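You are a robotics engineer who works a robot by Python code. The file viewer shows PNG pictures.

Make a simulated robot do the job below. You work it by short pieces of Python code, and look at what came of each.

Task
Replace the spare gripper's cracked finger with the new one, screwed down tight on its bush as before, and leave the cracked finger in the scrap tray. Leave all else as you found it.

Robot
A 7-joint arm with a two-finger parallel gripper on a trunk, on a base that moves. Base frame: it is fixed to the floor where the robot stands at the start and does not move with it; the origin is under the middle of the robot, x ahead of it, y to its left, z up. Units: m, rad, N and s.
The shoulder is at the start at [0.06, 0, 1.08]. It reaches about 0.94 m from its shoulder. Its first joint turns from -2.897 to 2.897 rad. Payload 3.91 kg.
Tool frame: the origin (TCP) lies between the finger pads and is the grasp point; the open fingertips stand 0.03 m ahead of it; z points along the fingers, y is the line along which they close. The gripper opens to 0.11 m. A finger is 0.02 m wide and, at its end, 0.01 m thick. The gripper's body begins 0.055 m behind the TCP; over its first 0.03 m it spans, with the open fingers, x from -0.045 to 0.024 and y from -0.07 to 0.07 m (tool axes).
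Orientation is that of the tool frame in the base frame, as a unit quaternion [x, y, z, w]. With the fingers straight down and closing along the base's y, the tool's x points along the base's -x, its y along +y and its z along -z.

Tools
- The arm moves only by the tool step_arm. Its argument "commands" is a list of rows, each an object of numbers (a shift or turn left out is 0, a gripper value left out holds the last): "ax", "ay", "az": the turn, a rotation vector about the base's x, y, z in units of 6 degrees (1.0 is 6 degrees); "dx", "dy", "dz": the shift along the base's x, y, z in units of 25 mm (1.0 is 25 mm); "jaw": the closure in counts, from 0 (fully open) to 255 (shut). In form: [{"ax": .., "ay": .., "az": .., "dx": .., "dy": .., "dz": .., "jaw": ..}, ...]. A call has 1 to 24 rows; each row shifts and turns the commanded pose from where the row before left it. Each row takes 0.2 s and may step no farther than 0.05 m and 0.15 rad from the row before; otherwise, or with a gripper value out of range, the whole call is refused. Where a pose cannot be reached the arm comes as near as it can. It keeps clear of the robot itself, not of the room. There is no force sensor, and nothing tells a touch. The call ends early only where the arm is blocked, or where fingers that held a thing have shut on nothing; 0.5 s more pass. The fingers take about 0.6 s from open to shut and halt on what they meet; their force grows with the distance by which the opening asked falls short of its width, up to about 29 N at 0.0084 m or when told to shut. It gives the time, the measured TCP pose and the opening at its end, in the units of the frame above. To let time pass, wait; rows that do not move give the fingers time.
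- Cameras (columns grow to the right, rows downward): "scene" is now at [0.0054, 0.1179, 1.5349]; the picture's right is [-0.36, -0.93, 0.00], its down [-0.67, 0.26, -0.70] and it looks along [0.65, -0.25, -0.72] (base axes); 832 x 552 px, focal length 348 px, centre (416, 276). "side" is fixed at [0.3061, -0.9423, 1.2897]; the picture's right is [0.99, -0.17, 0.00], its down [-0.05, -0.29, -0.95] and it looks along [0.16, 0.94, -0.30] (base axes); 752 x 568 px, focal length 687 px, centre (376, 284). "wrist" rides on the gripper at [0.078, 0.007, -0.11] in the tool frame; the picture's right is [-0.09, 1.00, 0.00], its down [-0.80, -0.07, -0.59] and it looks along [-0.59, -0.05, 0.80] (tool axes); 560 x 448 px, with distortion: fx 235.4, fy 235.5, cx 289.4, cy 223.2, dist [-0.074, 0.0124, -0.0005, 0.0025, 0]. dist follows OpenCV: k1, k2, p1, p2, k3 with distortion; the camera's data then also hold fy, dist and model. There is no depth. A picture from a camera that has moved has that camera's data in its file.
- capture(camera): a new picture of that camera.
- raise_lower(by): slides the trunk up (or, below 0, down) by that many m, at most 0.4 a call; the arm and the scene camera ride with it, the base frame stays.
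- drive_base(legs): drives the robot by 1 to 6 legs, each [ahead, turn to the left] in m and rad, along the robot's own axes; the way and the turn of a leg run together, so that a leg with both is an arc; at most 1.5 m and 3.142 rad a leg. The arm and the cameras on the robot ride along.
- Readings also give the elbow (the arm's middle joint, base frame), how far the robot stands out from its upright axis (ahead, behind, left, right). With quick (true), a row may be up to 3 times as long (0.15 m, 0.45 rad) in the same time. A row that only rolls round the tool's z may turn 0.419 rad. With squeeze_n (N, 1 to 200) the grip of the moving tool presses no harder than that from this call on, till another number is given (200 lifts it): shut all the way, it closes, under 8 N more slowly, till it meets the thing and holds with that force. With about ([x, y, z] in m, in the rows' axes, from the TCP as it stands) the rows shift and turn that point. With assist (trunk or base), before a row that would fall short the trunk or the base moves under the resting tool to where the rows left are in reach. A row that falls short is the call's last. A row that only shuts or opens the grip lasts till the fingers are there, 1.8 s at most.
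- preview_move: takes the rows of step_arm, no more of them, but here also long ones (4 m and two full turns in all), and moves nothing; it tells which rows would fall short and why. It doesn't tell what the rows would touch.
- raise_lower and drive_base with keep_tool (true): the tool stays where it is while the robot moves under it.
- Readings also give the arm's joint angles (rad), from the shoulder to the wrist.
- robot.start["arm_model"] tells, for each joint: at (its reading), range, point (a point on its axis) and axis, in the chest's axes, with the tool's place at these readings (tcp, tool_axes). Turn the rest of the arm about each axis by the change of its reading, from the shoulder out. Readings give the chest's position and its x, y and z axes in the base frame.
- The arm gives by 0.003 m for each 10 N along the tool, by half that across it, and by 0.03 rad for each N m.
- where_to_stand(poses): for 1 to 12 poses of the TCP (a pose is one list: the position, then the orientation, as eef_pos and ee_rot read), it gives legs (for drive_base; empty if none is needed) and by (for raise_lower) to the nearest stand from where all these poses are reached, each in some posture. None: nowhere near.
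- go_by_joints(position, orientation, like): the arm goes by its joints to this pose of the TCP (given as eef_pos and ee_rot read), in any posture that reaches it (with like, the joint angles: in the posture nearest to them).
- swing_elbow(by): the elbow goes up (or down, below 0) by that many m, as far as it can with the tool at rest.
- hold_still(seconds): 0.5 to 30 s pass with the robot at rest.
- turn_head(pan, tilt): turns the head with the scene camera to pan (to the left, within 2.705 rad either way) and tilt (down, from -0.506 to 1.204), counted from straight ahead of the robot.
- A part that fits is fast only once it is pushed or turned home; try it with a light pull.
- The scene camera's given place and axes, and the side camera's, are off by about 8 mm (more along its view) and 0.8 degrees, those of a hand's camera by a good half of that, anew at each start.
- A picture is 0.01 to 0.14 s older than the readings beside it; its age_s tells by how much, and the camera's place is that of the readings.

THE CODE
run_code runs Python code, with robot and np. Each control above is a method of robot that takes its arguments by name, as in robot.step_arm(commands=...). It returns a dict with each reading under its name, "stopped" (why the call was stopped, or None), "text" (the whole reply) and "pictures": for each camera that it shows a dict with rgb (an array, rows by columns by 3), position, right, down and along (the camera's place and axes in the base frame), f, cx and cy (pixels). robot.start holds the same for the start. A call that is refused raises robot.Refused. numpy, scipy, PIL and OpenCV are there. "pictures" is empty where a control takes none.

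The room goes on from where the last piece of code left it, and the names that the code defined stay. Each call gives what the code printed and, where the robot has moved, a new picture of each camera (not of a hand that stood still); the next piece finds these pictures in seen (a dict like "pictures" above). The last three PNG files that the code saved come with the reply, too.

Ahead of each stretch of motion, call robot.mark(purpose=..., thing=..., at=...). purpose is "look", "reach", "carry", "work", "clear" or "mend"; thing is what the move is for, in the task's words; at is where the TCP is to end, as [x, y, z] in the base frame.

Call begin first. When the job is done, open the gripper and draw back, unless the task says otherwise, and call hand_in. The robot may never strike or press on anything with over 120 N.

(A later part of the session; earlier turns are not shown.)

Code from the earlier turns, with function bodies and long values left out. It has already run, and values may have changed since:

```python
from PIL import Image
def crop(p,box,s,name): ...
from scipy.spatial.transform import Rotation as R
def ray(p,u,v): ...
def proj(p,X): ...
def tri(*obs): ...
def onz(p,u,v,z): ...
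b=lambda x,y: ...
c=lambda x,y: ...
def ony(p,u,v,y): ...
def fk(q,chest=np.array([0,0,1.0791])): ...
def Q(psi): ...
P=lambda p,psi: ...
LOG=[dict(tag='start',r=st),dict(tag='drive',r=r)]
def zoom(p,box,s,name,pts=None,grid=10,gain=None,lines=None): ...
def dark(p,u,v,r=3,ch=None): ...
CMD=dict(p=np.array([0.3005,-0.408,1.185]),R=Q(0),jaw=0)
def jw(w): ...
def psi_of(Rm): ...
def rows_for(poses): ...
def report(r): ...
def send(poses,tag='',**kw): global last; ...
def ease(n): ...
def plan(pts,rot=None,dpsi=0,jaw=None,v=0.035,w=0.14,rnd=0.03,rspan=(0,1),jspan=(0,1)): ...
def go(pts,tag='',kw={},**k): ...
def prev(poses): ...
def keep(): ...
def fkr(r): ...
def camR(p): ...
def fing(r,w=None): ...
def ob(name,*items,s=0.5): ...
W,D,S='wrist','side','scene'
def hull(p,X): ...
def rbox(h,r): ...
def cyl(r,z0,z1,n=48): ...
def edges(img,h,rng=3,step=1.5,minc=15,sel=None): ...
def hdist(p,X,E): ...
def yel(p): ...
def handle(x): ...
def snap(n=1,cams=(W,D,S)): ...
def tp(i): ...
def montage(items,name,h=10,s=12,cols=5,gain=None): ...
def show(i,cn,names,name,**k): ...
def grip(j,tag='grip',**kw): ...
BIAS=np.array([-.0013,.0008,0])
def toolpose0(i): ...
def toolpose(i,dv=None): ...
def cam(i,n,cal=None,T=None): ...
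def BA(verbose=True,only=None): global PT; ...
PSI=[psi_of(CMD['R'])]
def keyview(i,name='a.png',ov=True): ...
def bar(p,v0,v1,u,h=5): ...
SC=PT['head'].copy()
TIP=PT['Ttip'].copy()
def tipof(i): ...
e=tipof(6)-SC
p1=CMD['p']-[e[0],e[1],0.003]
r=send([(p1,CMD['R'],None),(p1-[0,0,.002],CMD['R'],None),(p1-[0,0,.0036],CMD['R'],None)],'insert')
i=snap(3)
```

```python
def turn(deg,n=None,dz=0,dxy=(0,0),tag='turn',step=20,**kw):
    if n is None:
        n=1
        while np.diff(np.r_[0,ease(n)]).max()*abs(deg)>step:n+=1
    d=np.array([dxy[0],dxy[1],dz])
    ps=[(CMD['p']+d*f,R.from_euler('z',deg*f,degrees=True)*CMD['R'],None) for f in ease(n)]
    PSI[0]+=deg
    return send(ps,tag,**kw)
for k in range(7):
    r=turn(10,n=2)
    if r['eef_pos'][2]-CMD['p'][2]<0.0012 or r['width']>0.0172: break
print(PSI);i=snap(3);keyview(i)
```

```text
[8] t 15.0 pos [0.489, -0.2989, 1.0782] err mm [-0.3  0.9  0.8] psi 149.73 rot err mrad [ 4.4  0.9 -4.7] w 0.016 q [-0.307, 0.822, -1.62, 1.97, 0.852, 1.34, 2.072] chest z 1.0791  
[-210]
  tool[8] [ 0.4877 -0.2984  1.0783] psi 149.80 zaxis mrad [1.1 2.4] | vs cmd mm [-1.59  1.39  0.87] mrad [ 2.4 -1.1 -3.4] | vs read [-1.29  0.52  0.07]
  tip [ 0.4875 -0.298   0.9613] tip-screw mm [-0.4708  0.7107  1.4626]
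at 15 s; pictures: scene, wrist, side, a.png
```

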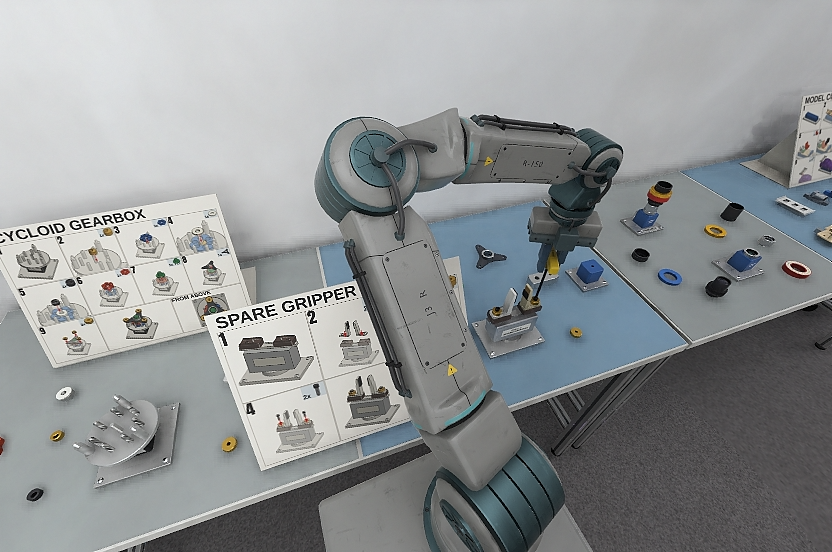

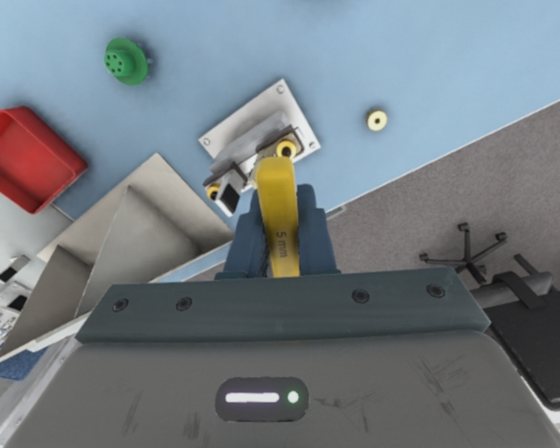

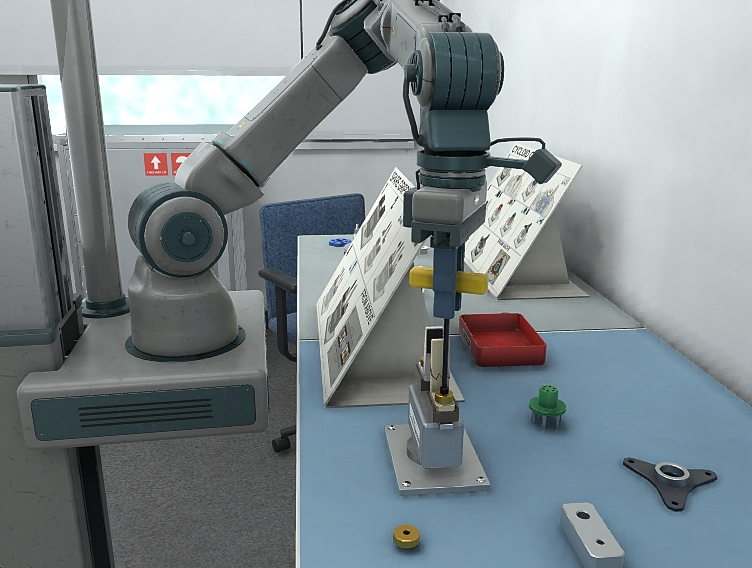

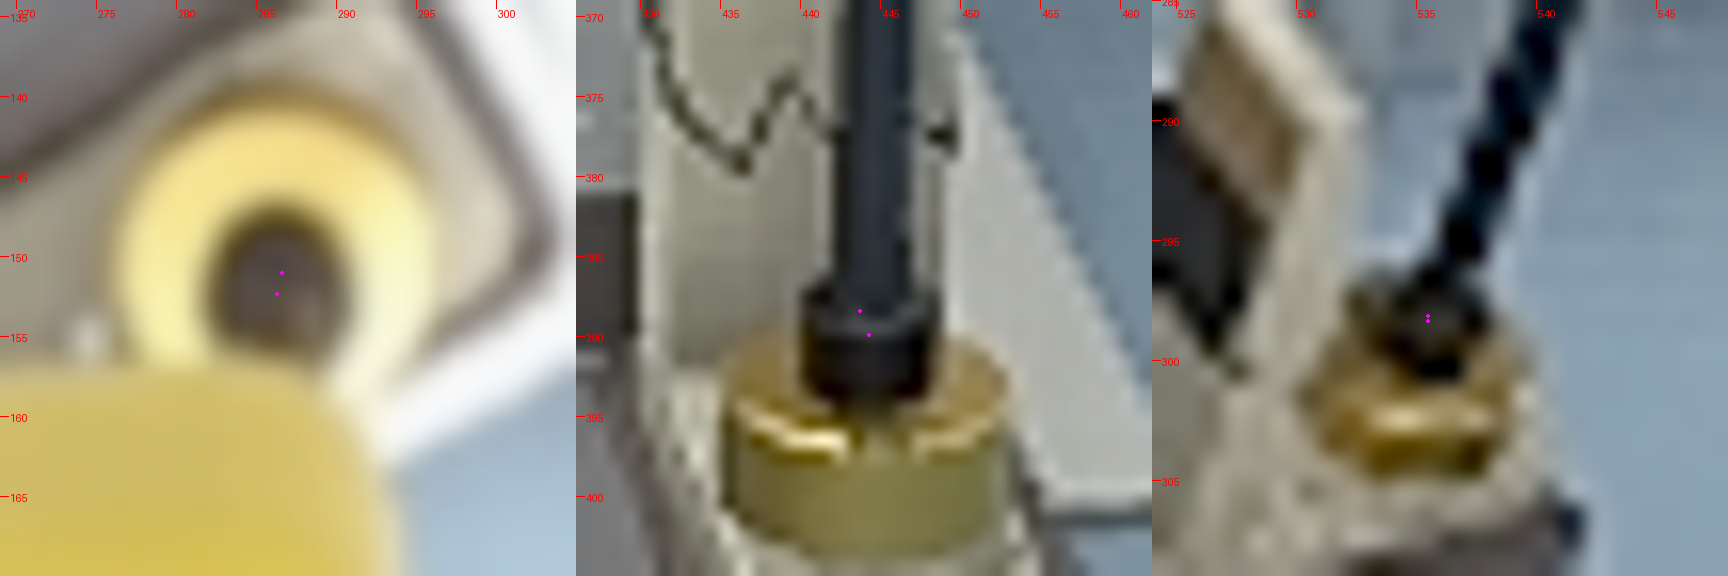

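```python
r=turn(1,n=2,dz=-0.003)
r=turn(20,n=4)
i=snap(2);keyview(i,ov=False)
```

```text
[9] t 15.8 pos [0.488, -0.2996, 1.0773] err mm [-1.3  0.2  2.9] psi 150.82 rot err mrad [ 1.4 -2.4 -3.2] w 0.016 q [-0.307, 0.817, -1.618, 1.976, 0.852, 1.332, 2.054] chest z 1.0793  
[10] t 17.1 pos [0.4882, -0.2994, 1.0773] err mm [-1.1  0.4  2.9] psi 170.71 rot err mrad [-0.3 -4.  -5.1] w 0.016 q [-0.311, 0.735, -1.559, 1.976, 0.782, 1.265, 1.77] chest z 1.0792  
  tool[10] [ 0.4874 -0.2984  1.0769] psi 170.55 zaxis mrad [5.9 1.2] | vs cmd mm [-1.87  1.39  2.54] mrad [ 1.2 -5.9 -7.8] | vs read [-0.77  1.02 -0.36]
  tip [ 0.4878 -0.2982  0.96  ] tip-screw mm [-0.2205  0.4452  0.1316]
at 17 s; pictures: scene, wrist, side, a.png
```

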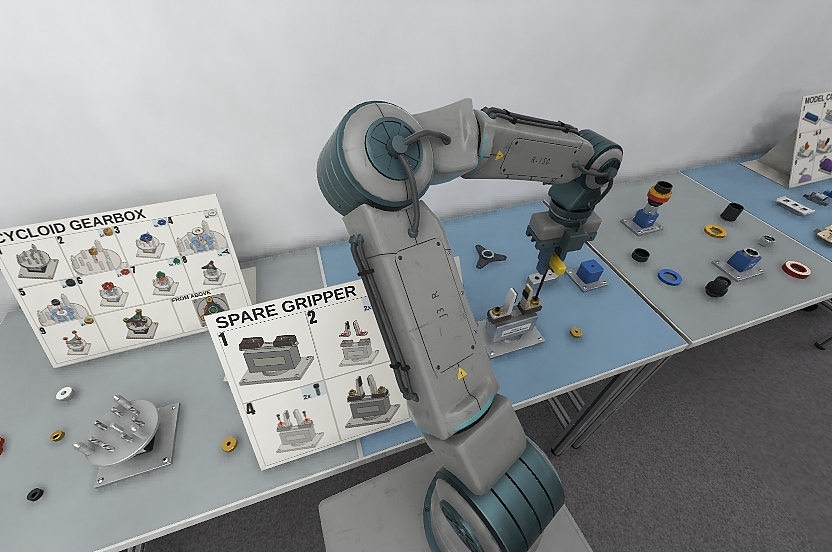

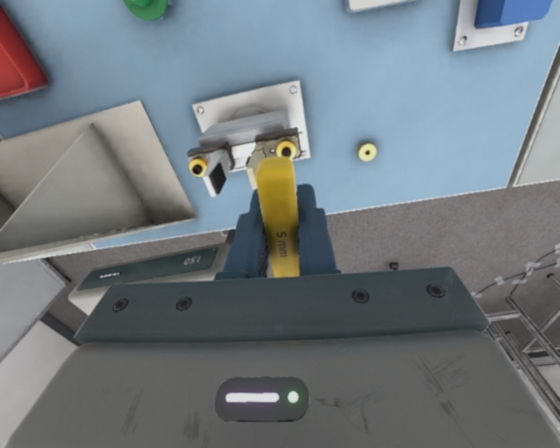

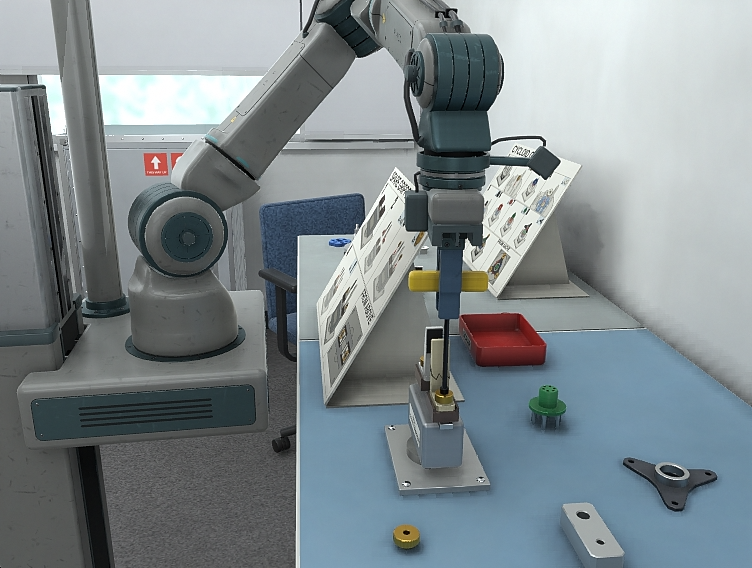

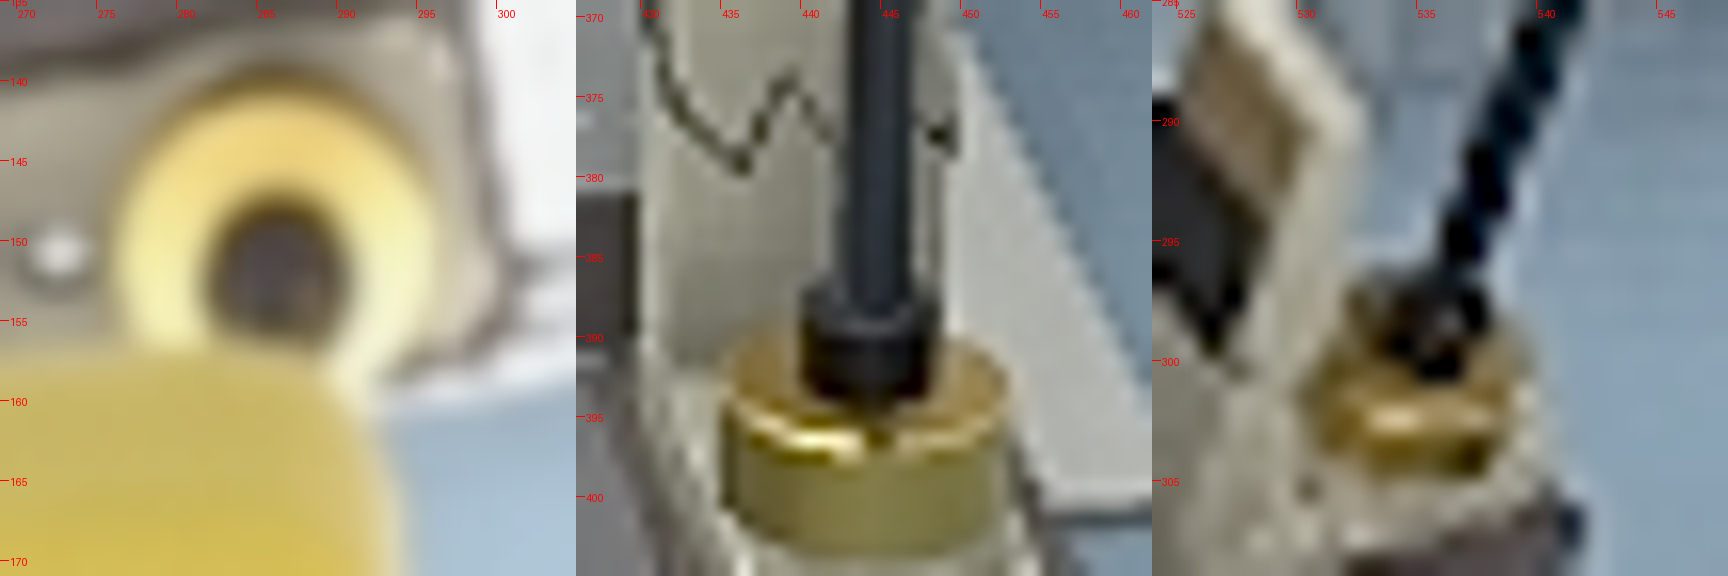

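```python
print(robot.preview_move(commands=[dict(az=20/6)]*15)['text'])
r=turn(96-PSI[0],dz=0.0012)
i=snap(2);keyview(i,ov=False);print(r['text'])
```

```text
every row is in reach
[11] t 20.8 pos [0.4884, -0.2988, 1.0784] err mm [-0.9  1.   2.8] psi 96.00 rot err mrad [ 4.5 -4.   0. ] w 0.016 q [0.353, 0.206, -0.499, 1.976, 0.126, 0.988, -2.59] chest z 1.0786  
  tool[11] [ 0.4871 -0.2985  1.0781] psi 95.98 zaxis mrad [7.  1.7] | vs cmd mm [-2.25  1.27  2.51] mrad [ 1.7 -7.  -0.3] | vs read [-1.35  0.3  -0.29]
  tip [ 0.4878 -0.298   0.9612] tip-screw mm [-0.1921  0.7059  1.3096]
time: 20.8
eef_pos: [0.4884, -0.2988, 1.0784]
ee_rot: [0.743, -0.669, 0.0, -0.003]
width: 0.016
joint angles: [0.353, 0.206, -0.499, 1.976, 0.126, 0.988, -2.59]
elbow: [0.2903, -0.0538, 1.4441]
joints allow a turn about the tool's z of: [6.283, -0.349]
trunk travel left (down, up): [-0.525, 0.085]
robot x, y, heading: [0.1342, 0.0019, 0.001]
stands out: [0.412, 0.25, 0.258, 0.401]
chest position: [0.1348, -0.0003, 1.0786]
chest axes: [[1.0, -0.0021, -0.0001], [0.0021, 1.0, 0.0], [0.0001, -0.0001, 1.0]]
head pan, tilt: [-0.374, 0.799]
at 21 s; pictures: scene, wrist, side, a.png
```

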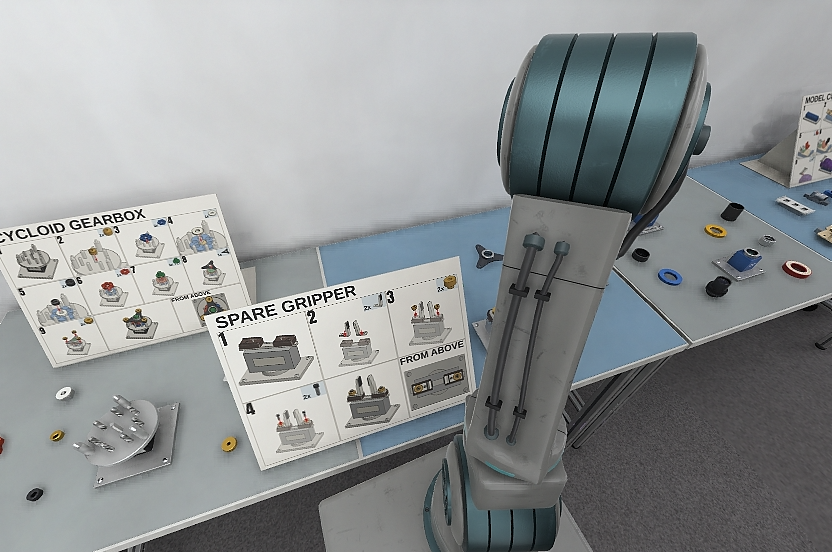

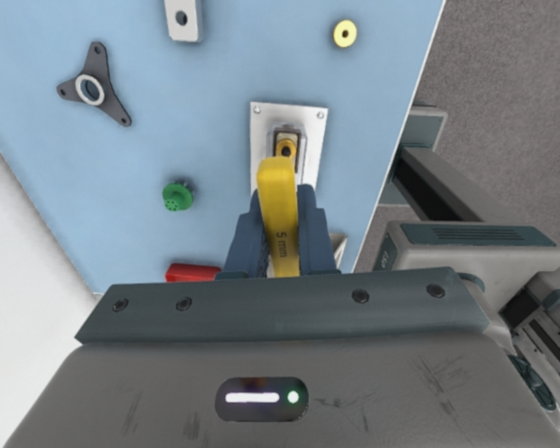

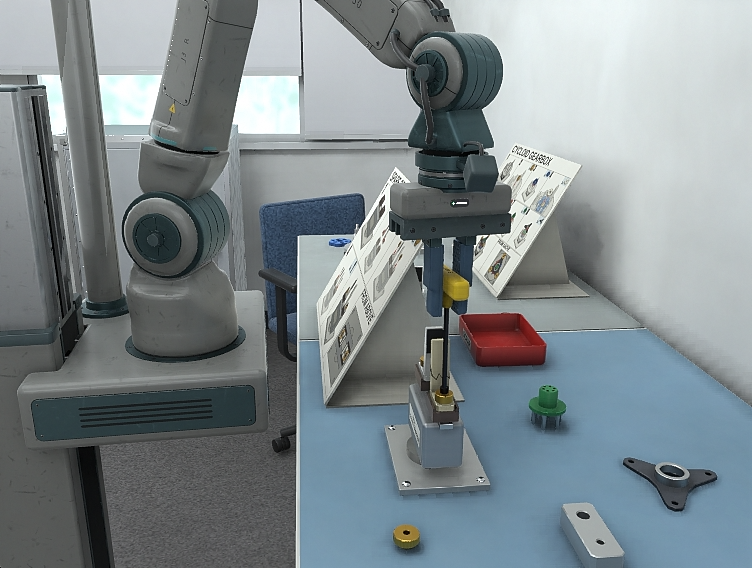

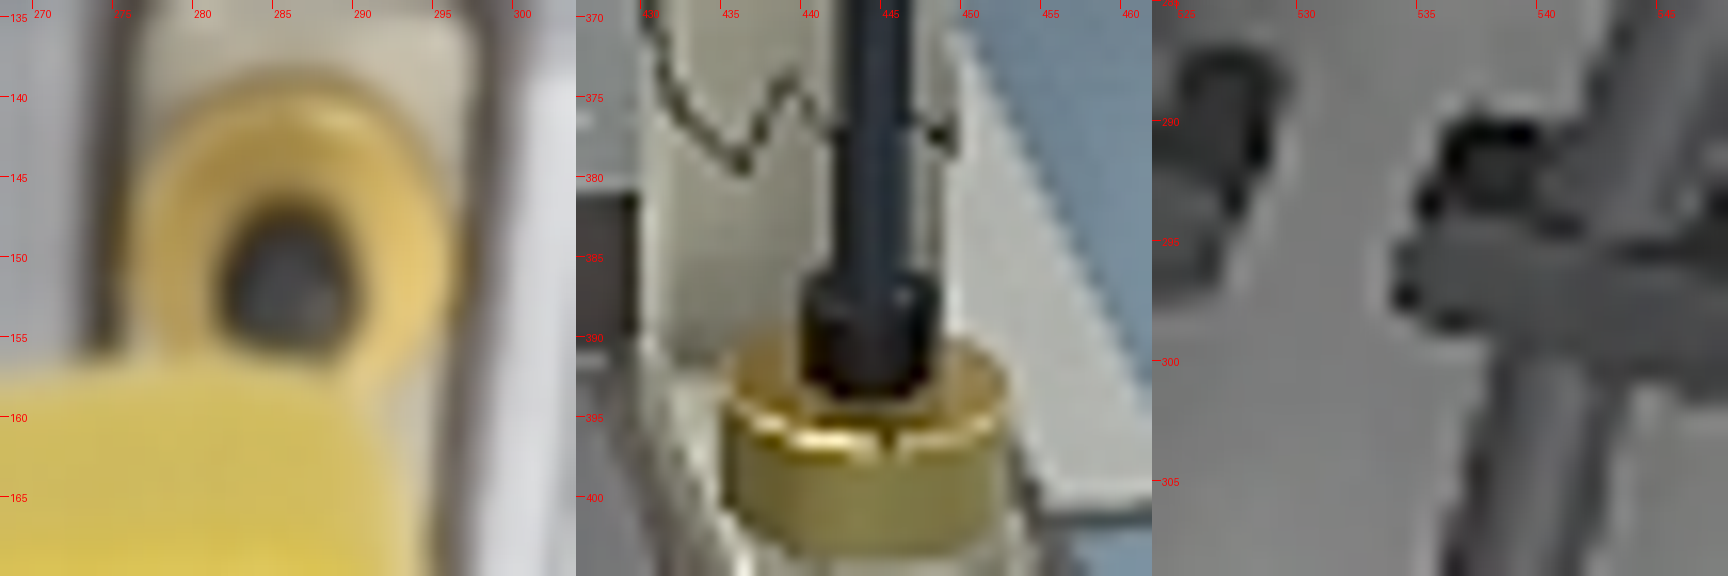

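```python
def Rz(d): return R.from_euler('z',d,degrees=True)
def nrows(deg,step):
    n=1
    while np.diff(np.r_[0,ease(n)]).max()*abs(deg)>step:n+=1
    return n
def rewind(to,zseat,relax=0):
    p=CMD['p'].copy();p1=np.r_[p[:2],zseat+0.0062];R1=Rz(relax)*CMD['R'];deg=to-PSI[0]-relax
    ps=[(np.r_[p[:2],zseat],R1,None),(p1,R1,None),(p1,R1,None)]+[(p1,Rz(deg*f)*R1,None) for f in ease(nrows(deg,23.5))]
    PSI[0]=to;return send(ps,'rewind')
ZS=[1.0771,1.0783]
r=rewind(-213,ZS[-1],-2);i=snap(2);keyview(i);print(bar(cam(i,D),379,384,444,6).mean(0))
```

```text
[12] t 25.1 pos [0.4889, -0.2989, 1.0845] err mm [-0.4  0.9  0. ] psi 146.87 rot err mrad [-1.1 -3.8 -2.4] w 0.016 q [-0.319, 0.77, -1.604, 1.965, 0.806, 1.312, 2.162] chest z 1.0787  
  tool[12] [ 0.4882 -0.2981  1.0842] psi 146.83 zaxis mrad [ 5.6 -0.7] | vs cmd mm [-1.12  1.65 -0.29] mrad [-0.7 -5.6 -3. ] | vs read [-0.72  0.78 -0.29]
  tip [ 0.4885 -0.298   0.9673] tip-screw mm [0.5295 0.6168 7.4038]
[381.5    445.6906   5.7483]
at 25 s; pictures: scene, wrist, side, a.png
```

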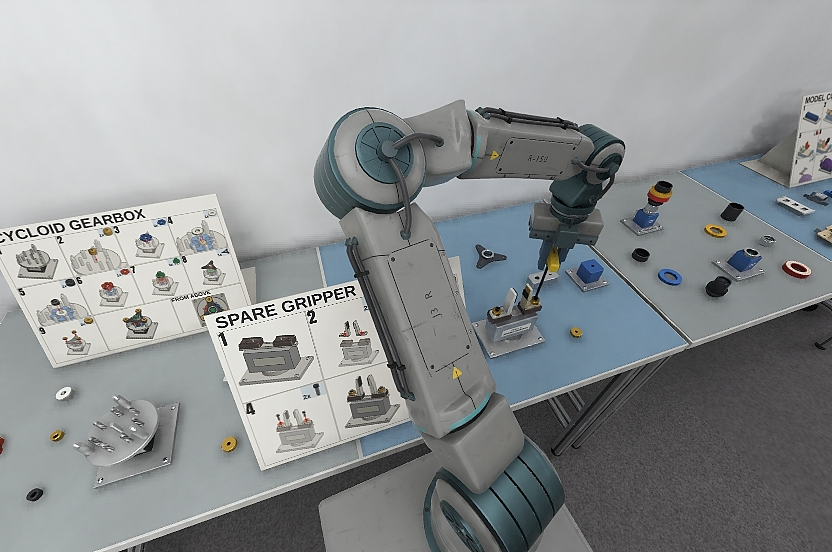

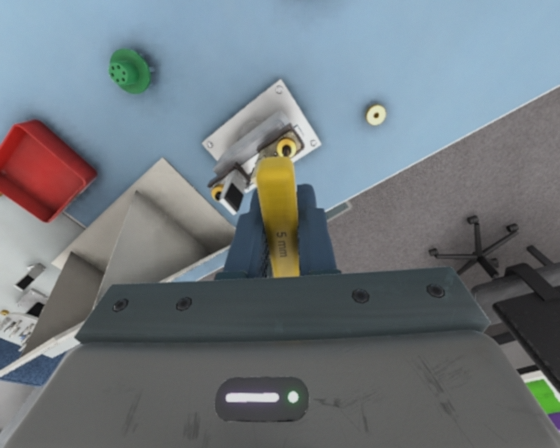

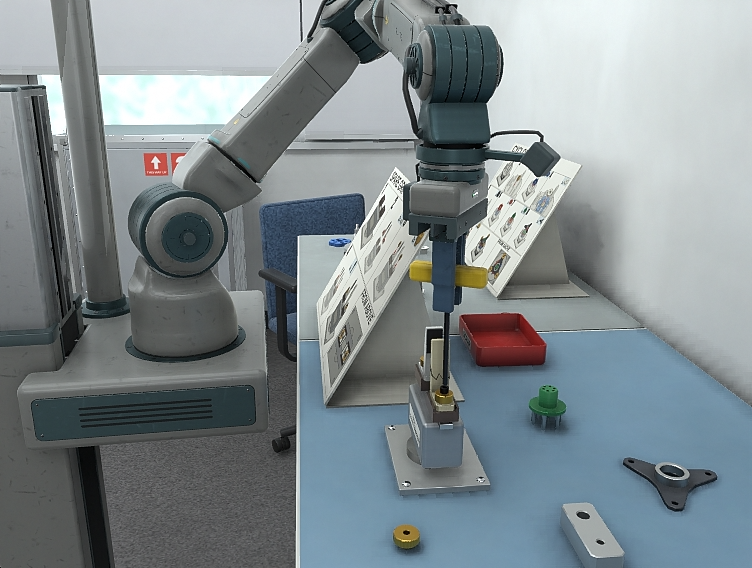

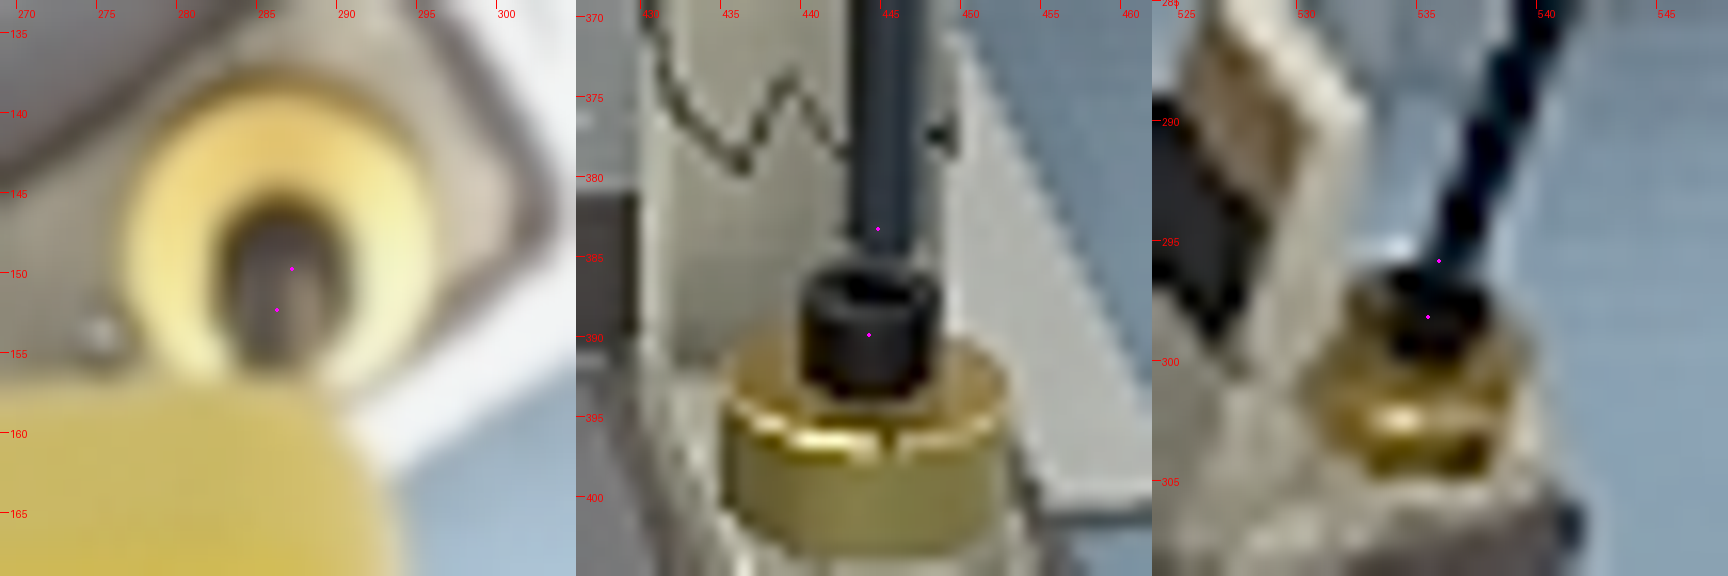

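```python
def seat(zseat,dxy=(0,0),deg=9,press=0.0018):
    p=CMD['p'].copy();xy=p[:2]+dxy;R0=CMD['R']
    ps=[(np.r_[xy,zseat+.0035],R0,None),(np.r_[xy,zseat+.001],Rz(deg*.3)*R0,None),(np.r_[xy,zseat],Rz(deg*.65)*R0,None),(np.r_[xy,zseat-press],Rz(deg)*R0,None)]
    PSI[0]+=deg;r=send(ps,'seat');return r['eef_pos'][2]-zseat
def headtop(i):
    g=LOG[i]['pic'][D]['rgb'].astype(float).mean(2);o=[]
    for u in(440,441,447,448):
        col=g[372:396,u];o.append(np.round(col).astype(int))
    return np.array(o)
d=seat(ZS[-1],(-.0006,0));print(d)
if d<0.001:
    r=turn(96-PSI[0],dz=0.00085,step=23.5);ZS.append(r['eef_pos'][2])
i=snap(2);keyview(i,ov=False)
```

```text
[13] t 26.1 pos [0.4879, -0.2991, 1.0771] err mm [-0.8  0.7  0.6] psi 155.76 rot err mrad [ 1.5 -2.4 -4.1] w 0.016 q [-0.309, 0.738, -1.562, 1.97, 0.782, 1.276, 2.028] chest z 1.0787  
-0.0012000000000000899
[14] t 29.5 pos [0.4885, -0.2982, 1.078] err mm [-0.2  1.6  0.7] psi 96.16 rot err mrad [ 3.1 -5.5  2.8] w 0.016 q [0.368, 0.204, -0.48, 1.976, 0.119, 0.986, -2.587] chest z 1.0794  
  tool[14] [ 0.4871 -0.2974  1.078 ] psi 96.16 zaxis mrad [5.3 1.6] | vs cmd mm [-1.56  2.36  0.66] mrad [ 1.6 -5.4  2.9] | vs read [-1.36  0.79  0.01]
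  tip [ 0.4877 -0.2969  0.9611] tip-screw mm [-0.298   1.7774  1.2021]
at 30 s; pictures: scene, wrist, side, a.png
```

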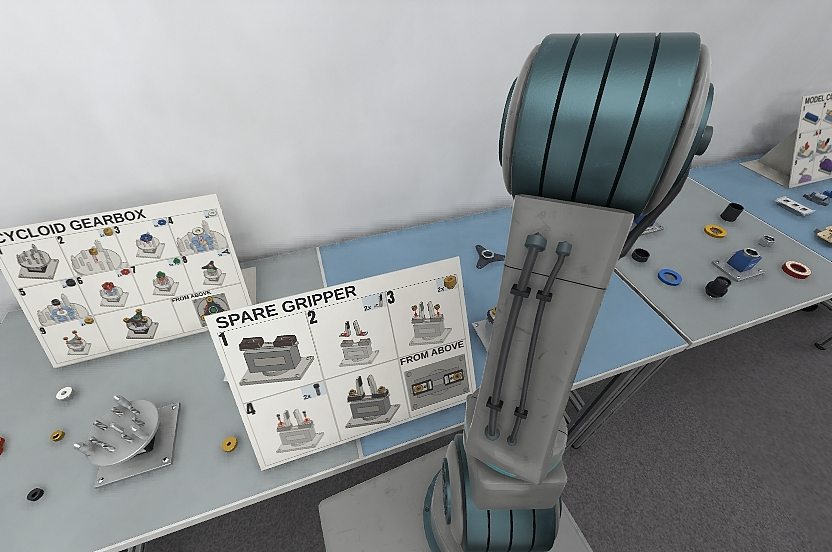

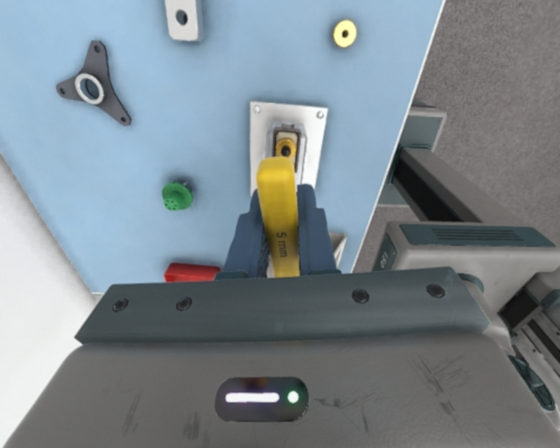

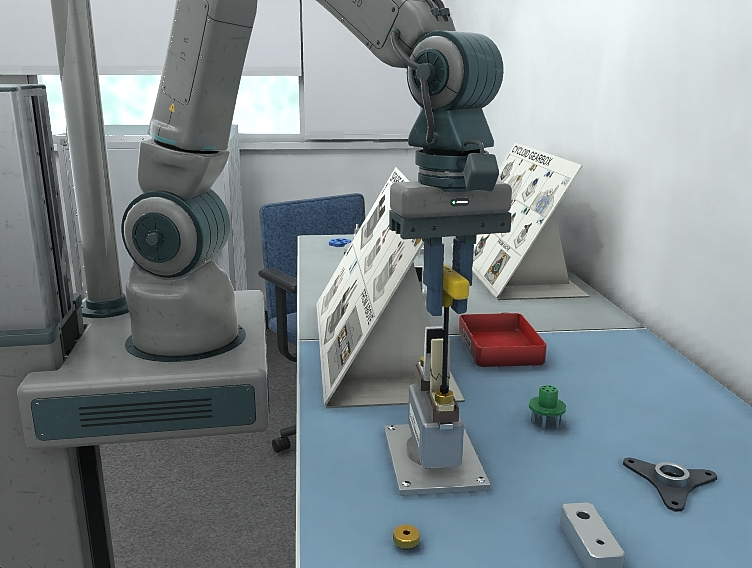

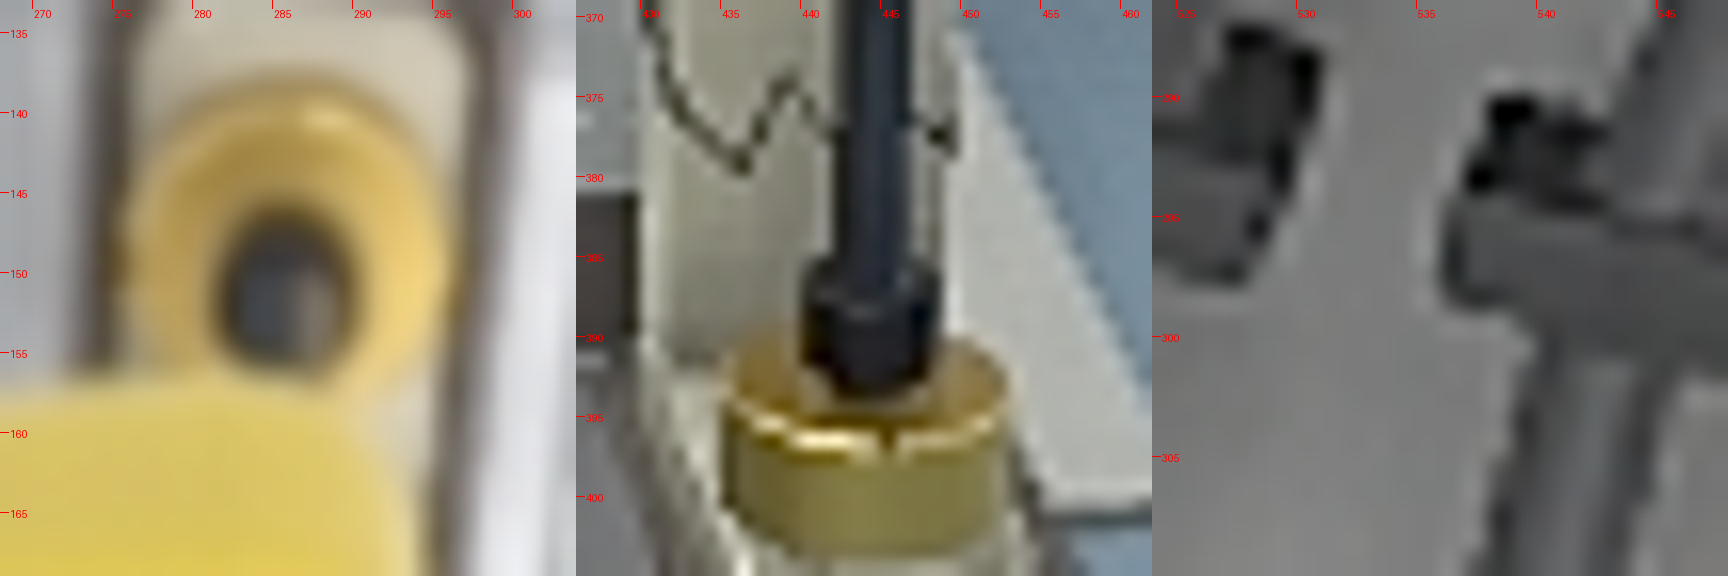

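```python
ZS[-1]=1.0790
r=rewind(-213,ZS[-1],-2);i=snap(3);keyview(i);print(bar(cam(i,D),378,383,444,6).mean(0))
def heads(ids,name='b.png'):
    ims=[zoom(LOG[k]['pic'][D],(434,376,456,404),14,None,grid=2,gain=.7) for k in ids]
    M=Image.new('RGB',(ims[0].width*len(ims),ims[0].height))
    for k,im in enumerate(ims):M.paste(im,(im.width*k,0))
    M.save(name)
def headv(i):
    a=LOG[i]['pic'][D]['rgb'].astype(float);g=a[...,:2].mean(2);ref=g[381:385,433:439].mean()
    w=np.clip((0.72*ref-g)/(0.72*ref-0.35*ref),0,1)[379:398][:,[440,441,447,448]].sum(1)
    return round((w*(np.arange(379,398)+.5)).sum()/w.sum(),2),round(w.sum()/4,2)
heads([5,6,12,i]);print([headv(k) for k in(5,6,10,11,12,14,i)])
```

```text
[15] t 33.8 pos [0.4883, -0.2995, 1.0858] err mm [-0.4  0.3  0.6] psi 146.87 rot err mrad [ 0.8 -4.4 -2.4] w 0.016 q [-0.319, 0.726, -1.578, 1.963, 0.77, 1.285, 2.19] chest z 1.0792  
  tool[15] [ 0.487  -0.2988  1.0858] psi 146.85 zaxis mrad [6.4 0.4] | vs cmd mm [-1.68  0.95  0.56] mrad [ 0.4 -6.4 -2.6] | vs read [-1.29  0.68 -0.04]
  tip [ 0.4874 -0.2986  0.9688] tip-screw mm [-0.5402  0.0442  8.9563]
[380.5    445.3977   6.3395]
[(np.float64(390.57), np.float64(7.06)), (np.float64(389.05), np.float64(8.13)), (np.float64(390.38), np.float64(6.79)), (np.float64(389.88), np.float64(7.55)), (np.float64(389.16), np.float64(8.01)), (np.float64(389.15), np.float64(7.43)), (np.float64(388.81), np.float64(7.57))]
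at 34 s; pictures: scene, wrist, side, a.png, b.png
```

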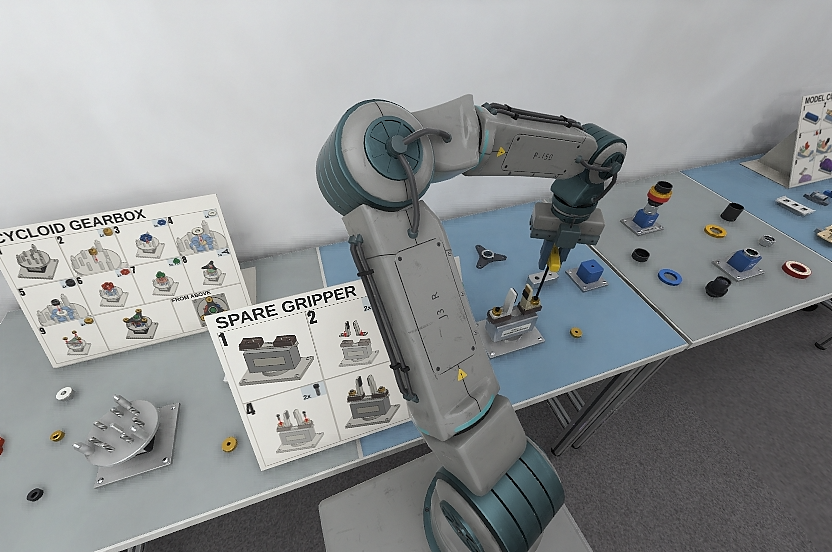

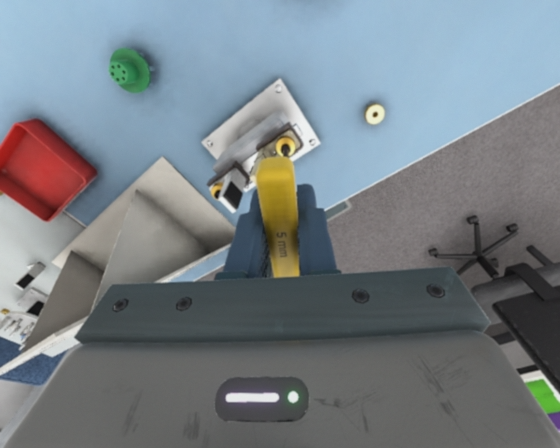

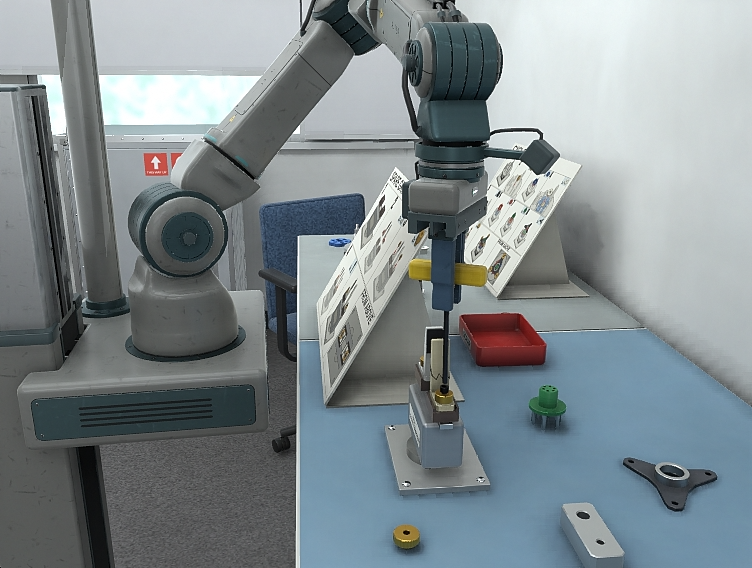

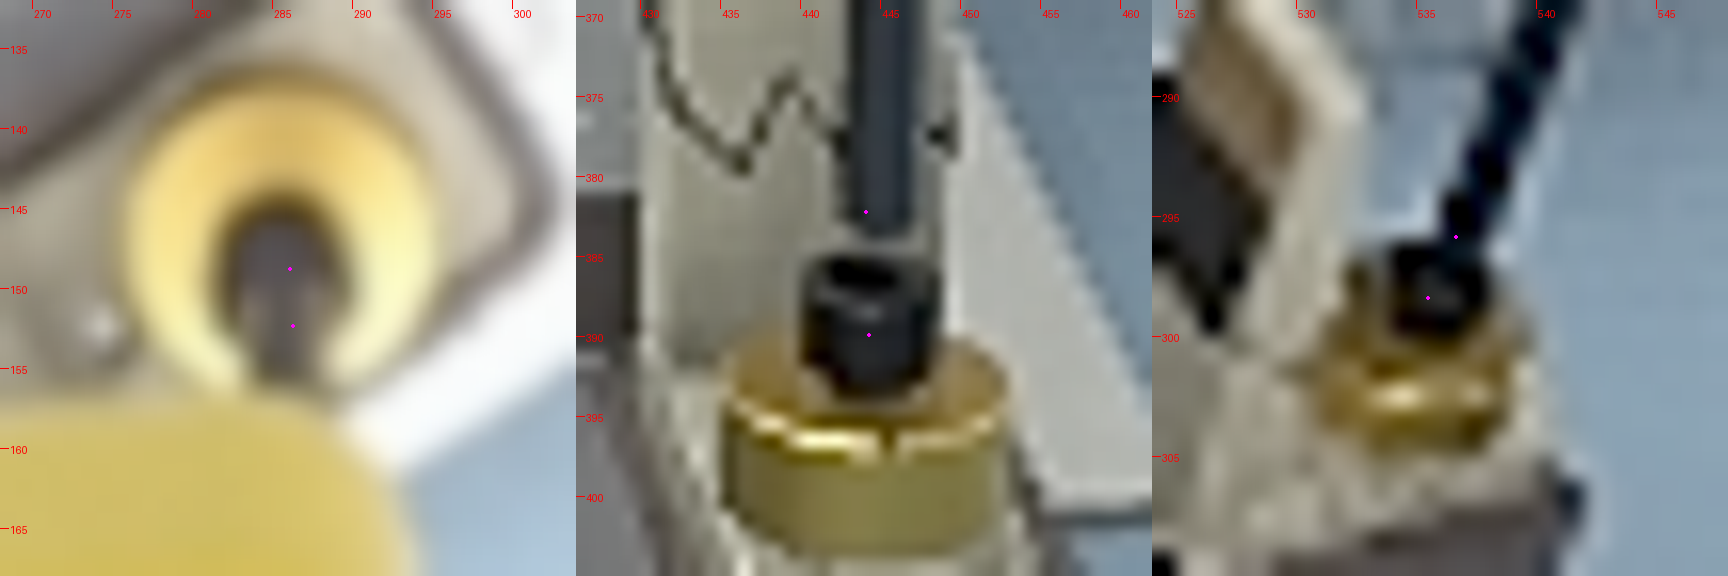

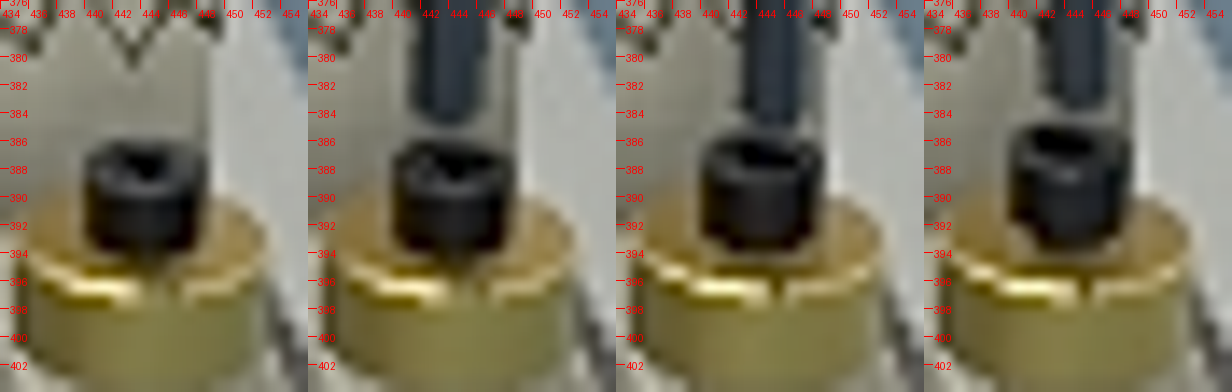

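```python
def topedge(i,v0):
    g=LOG[i]['pic'][D]['rgb'].astype(float).mean(2);o=[]
    for u in range(441,448):
        col=g[int(v0)-2:int(v0)+4,u];j=col[:4].argmax();hi=g[381:384,437:440].mean();lo=0.2*hi;th=(hi+lo)/2
        k=j+np.argmax(col[j:]<th);o.append(int(v0)-2+k-.5+(col[k-1]-th)/(col[k-1]-col[k]))
    return np.round(o,2),round(np.mean(o),2)
print(topedge(5,386),topedge(6,386),topedge(12,386),topedge(15,385))
TURNED=[606]
d=seat(ZS[-1],(-.0002,0),press=.002);print(d)
if d<0.001:
    r=turn(96-PSI[0],dz=0.0007,step=23.5);ZS.append(ZS[-1]+.0007);TURNED.append(TURNED[-1]+300)
i=snap(3);heads([10,11,14,i]);print([headv(k) for k in(10,11,14,i)])
```

```text
(array([386.26, 386.  , 386.01, 386.09, 386.05, 386.25, 386.52]), np.float64(386.17)) (array([385.85, 385.73, 385.5 , 385.5 , 385.84, 386.11, 386.6 ]), np.float64(385.88)) (array([385.73, 385.34, 384.85, 386.73, 386.61, 385.65, 386.06]), np.float64(385.85)) (array([385.  , 384.78, 384.69, 384.63, 384.82, 385.07, 385.22]), np.float64(384.89))
[16] t 35.0 pos [0.487, -0.2985, 1.079] err mm [-1.5  1.3  2. ] psi 155.63 rot err mrad [ 2.  -0.4 -6.5] w 0.016 q [-0.312, 0.698, -1.536, 1.976, 0.747, 1.243, 2.061] chest z 1.0793  
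0.0
[17] t 38.5 pos [0.4882, -0.2976, 1.0797] err mm [-0.3  2.2  2. ] psi 96.16 rot err mrad [ 1.5 -1.3  2.8] w 0.016 q [0.367, 0.202, -0.478, 1.972, 0.112, 0.991, -2.576] chest z 1.0787  
  tool[17] [ 0.4878 -0.2976  1.08  ] psi 96.02 zaxis mrad [ 2.5 -1. ] | vs cmd mm [-0.67  2.17  2.26] mrad [-1.  -2.5  0.4] | vs read [-0.38 -0.    0.26]
[(np.float64(390.38), np.float64(6.79)), (np.float64(389.88), np.float64(7.55)), (np.float64(389.15), np.float64(7.43)), (np.float64(388.51), np.float64(7.68))]
at 38 s; pictures: scene, wrist, side, b.png
```

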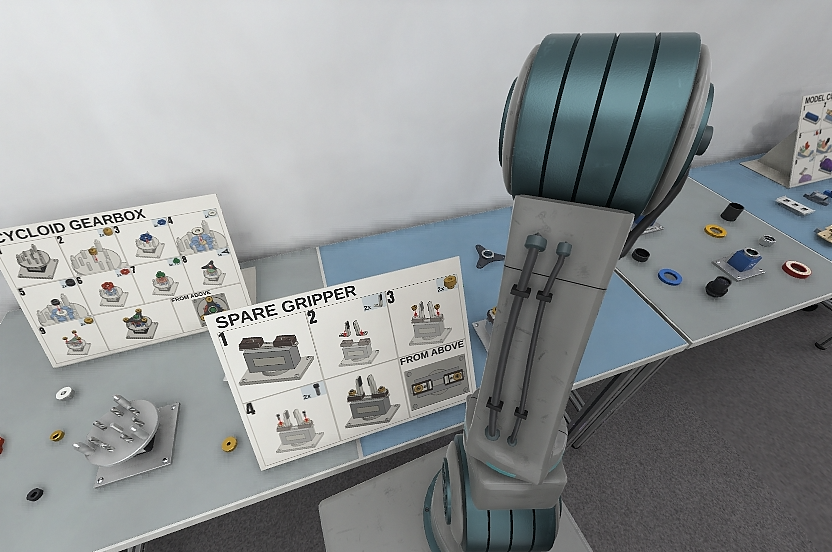

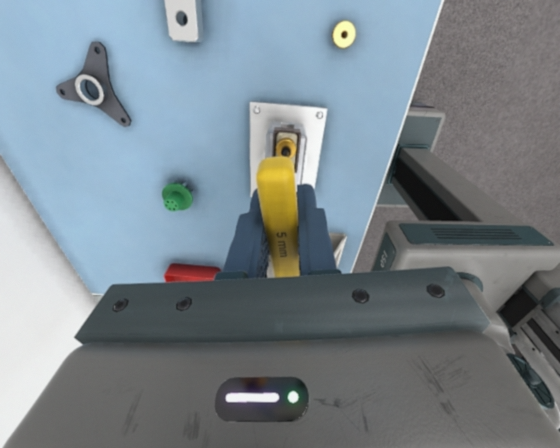

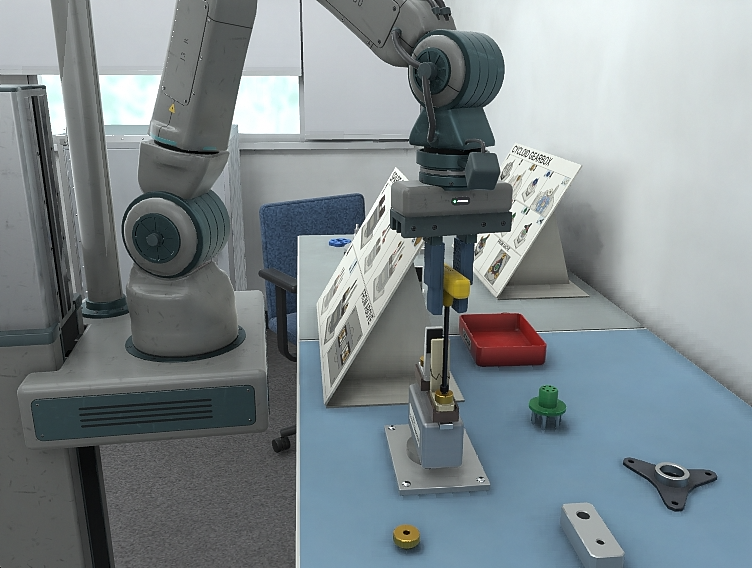

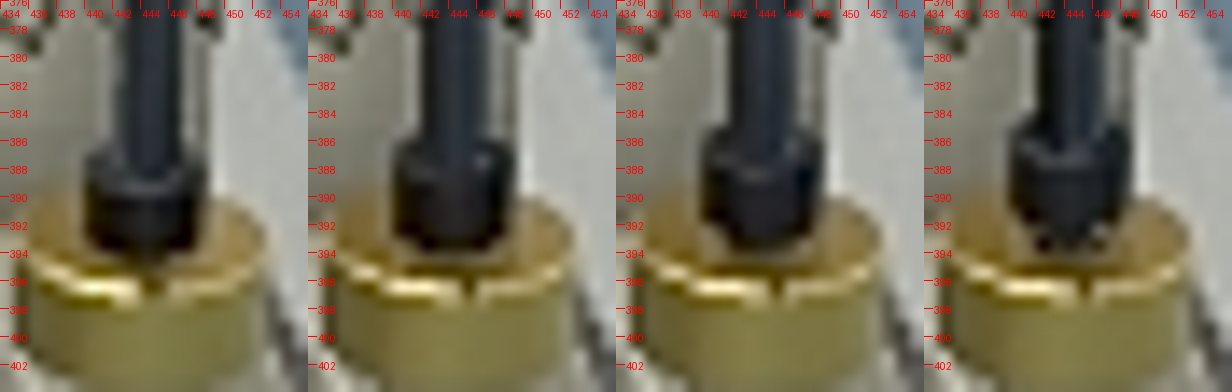

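```python
ENDS=[10,11,14,17]
def cycle():
    rewind(-213,ZS[-1],-2)
    d=seat(ZS[-1],press=.002);print('seat',d)
    if d<0.001:
        turn(96-PSI[0],dz=0.0007,step=23.5);ZS.append(ZS[-1]+.0007);TURNED.append(TURNED[-1]+300)
    i=snap(3);ENDS.append(i);heads(ENDS[-5:]);print([headv(k)[0] for k in ENDS])
cycle()
```

```text
[18] t 42.8 pos [0.4888, -0.2989, 1.0881] err mm [0.3 0.9 2.2] psi 147.01 rot err mrad [-1.3  2.5  0.1] w 0.016 q [-0.319, 0.672, -1.534, 1.958, 0.714, 1.248, 2.243] chest z 1.0801  
[19] t 44.0 pos [0.4889, -0.3003, 1.0789] err mm [ 0.4 -0.5  1.2] psi 155.76 rot err mrad [ 0.4  2.  -4.1] w 0.016 q [-0.305, 0.642, -1.487, 1.97, 0.691, 1.206, 2.112] chest z 1.0801  
seat -0.0007999999999999119
[20] t 47.4 pos [0.4884, -0.2997, 1.0807] err mm [-0.1  0.1  2.3] psi 95.91 rot err mrad [  0.6 -11.3  -1.5] w 0.016 q [0.429, 0.192, -0.412, 1.977, 0.101, 0.981, -2.567] chest z 1.0801  
  tool[20] [ 0.4873 -0.299   1.0808] psi 95.88 zaxis mrad [12.5 -4.2] | vs cmd mm [-1.22  0.79  2.38] mrad [ -4.2 -12.5  -2.2] | vs read [-1.12  0.72  0.08]
[np.float64(390.38), np.float64(389.88), np.float64(389.15), np.float64(388.51), np.float64(388.04)]
at 47 s; pictures: scene, wrist, side, b.png
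```

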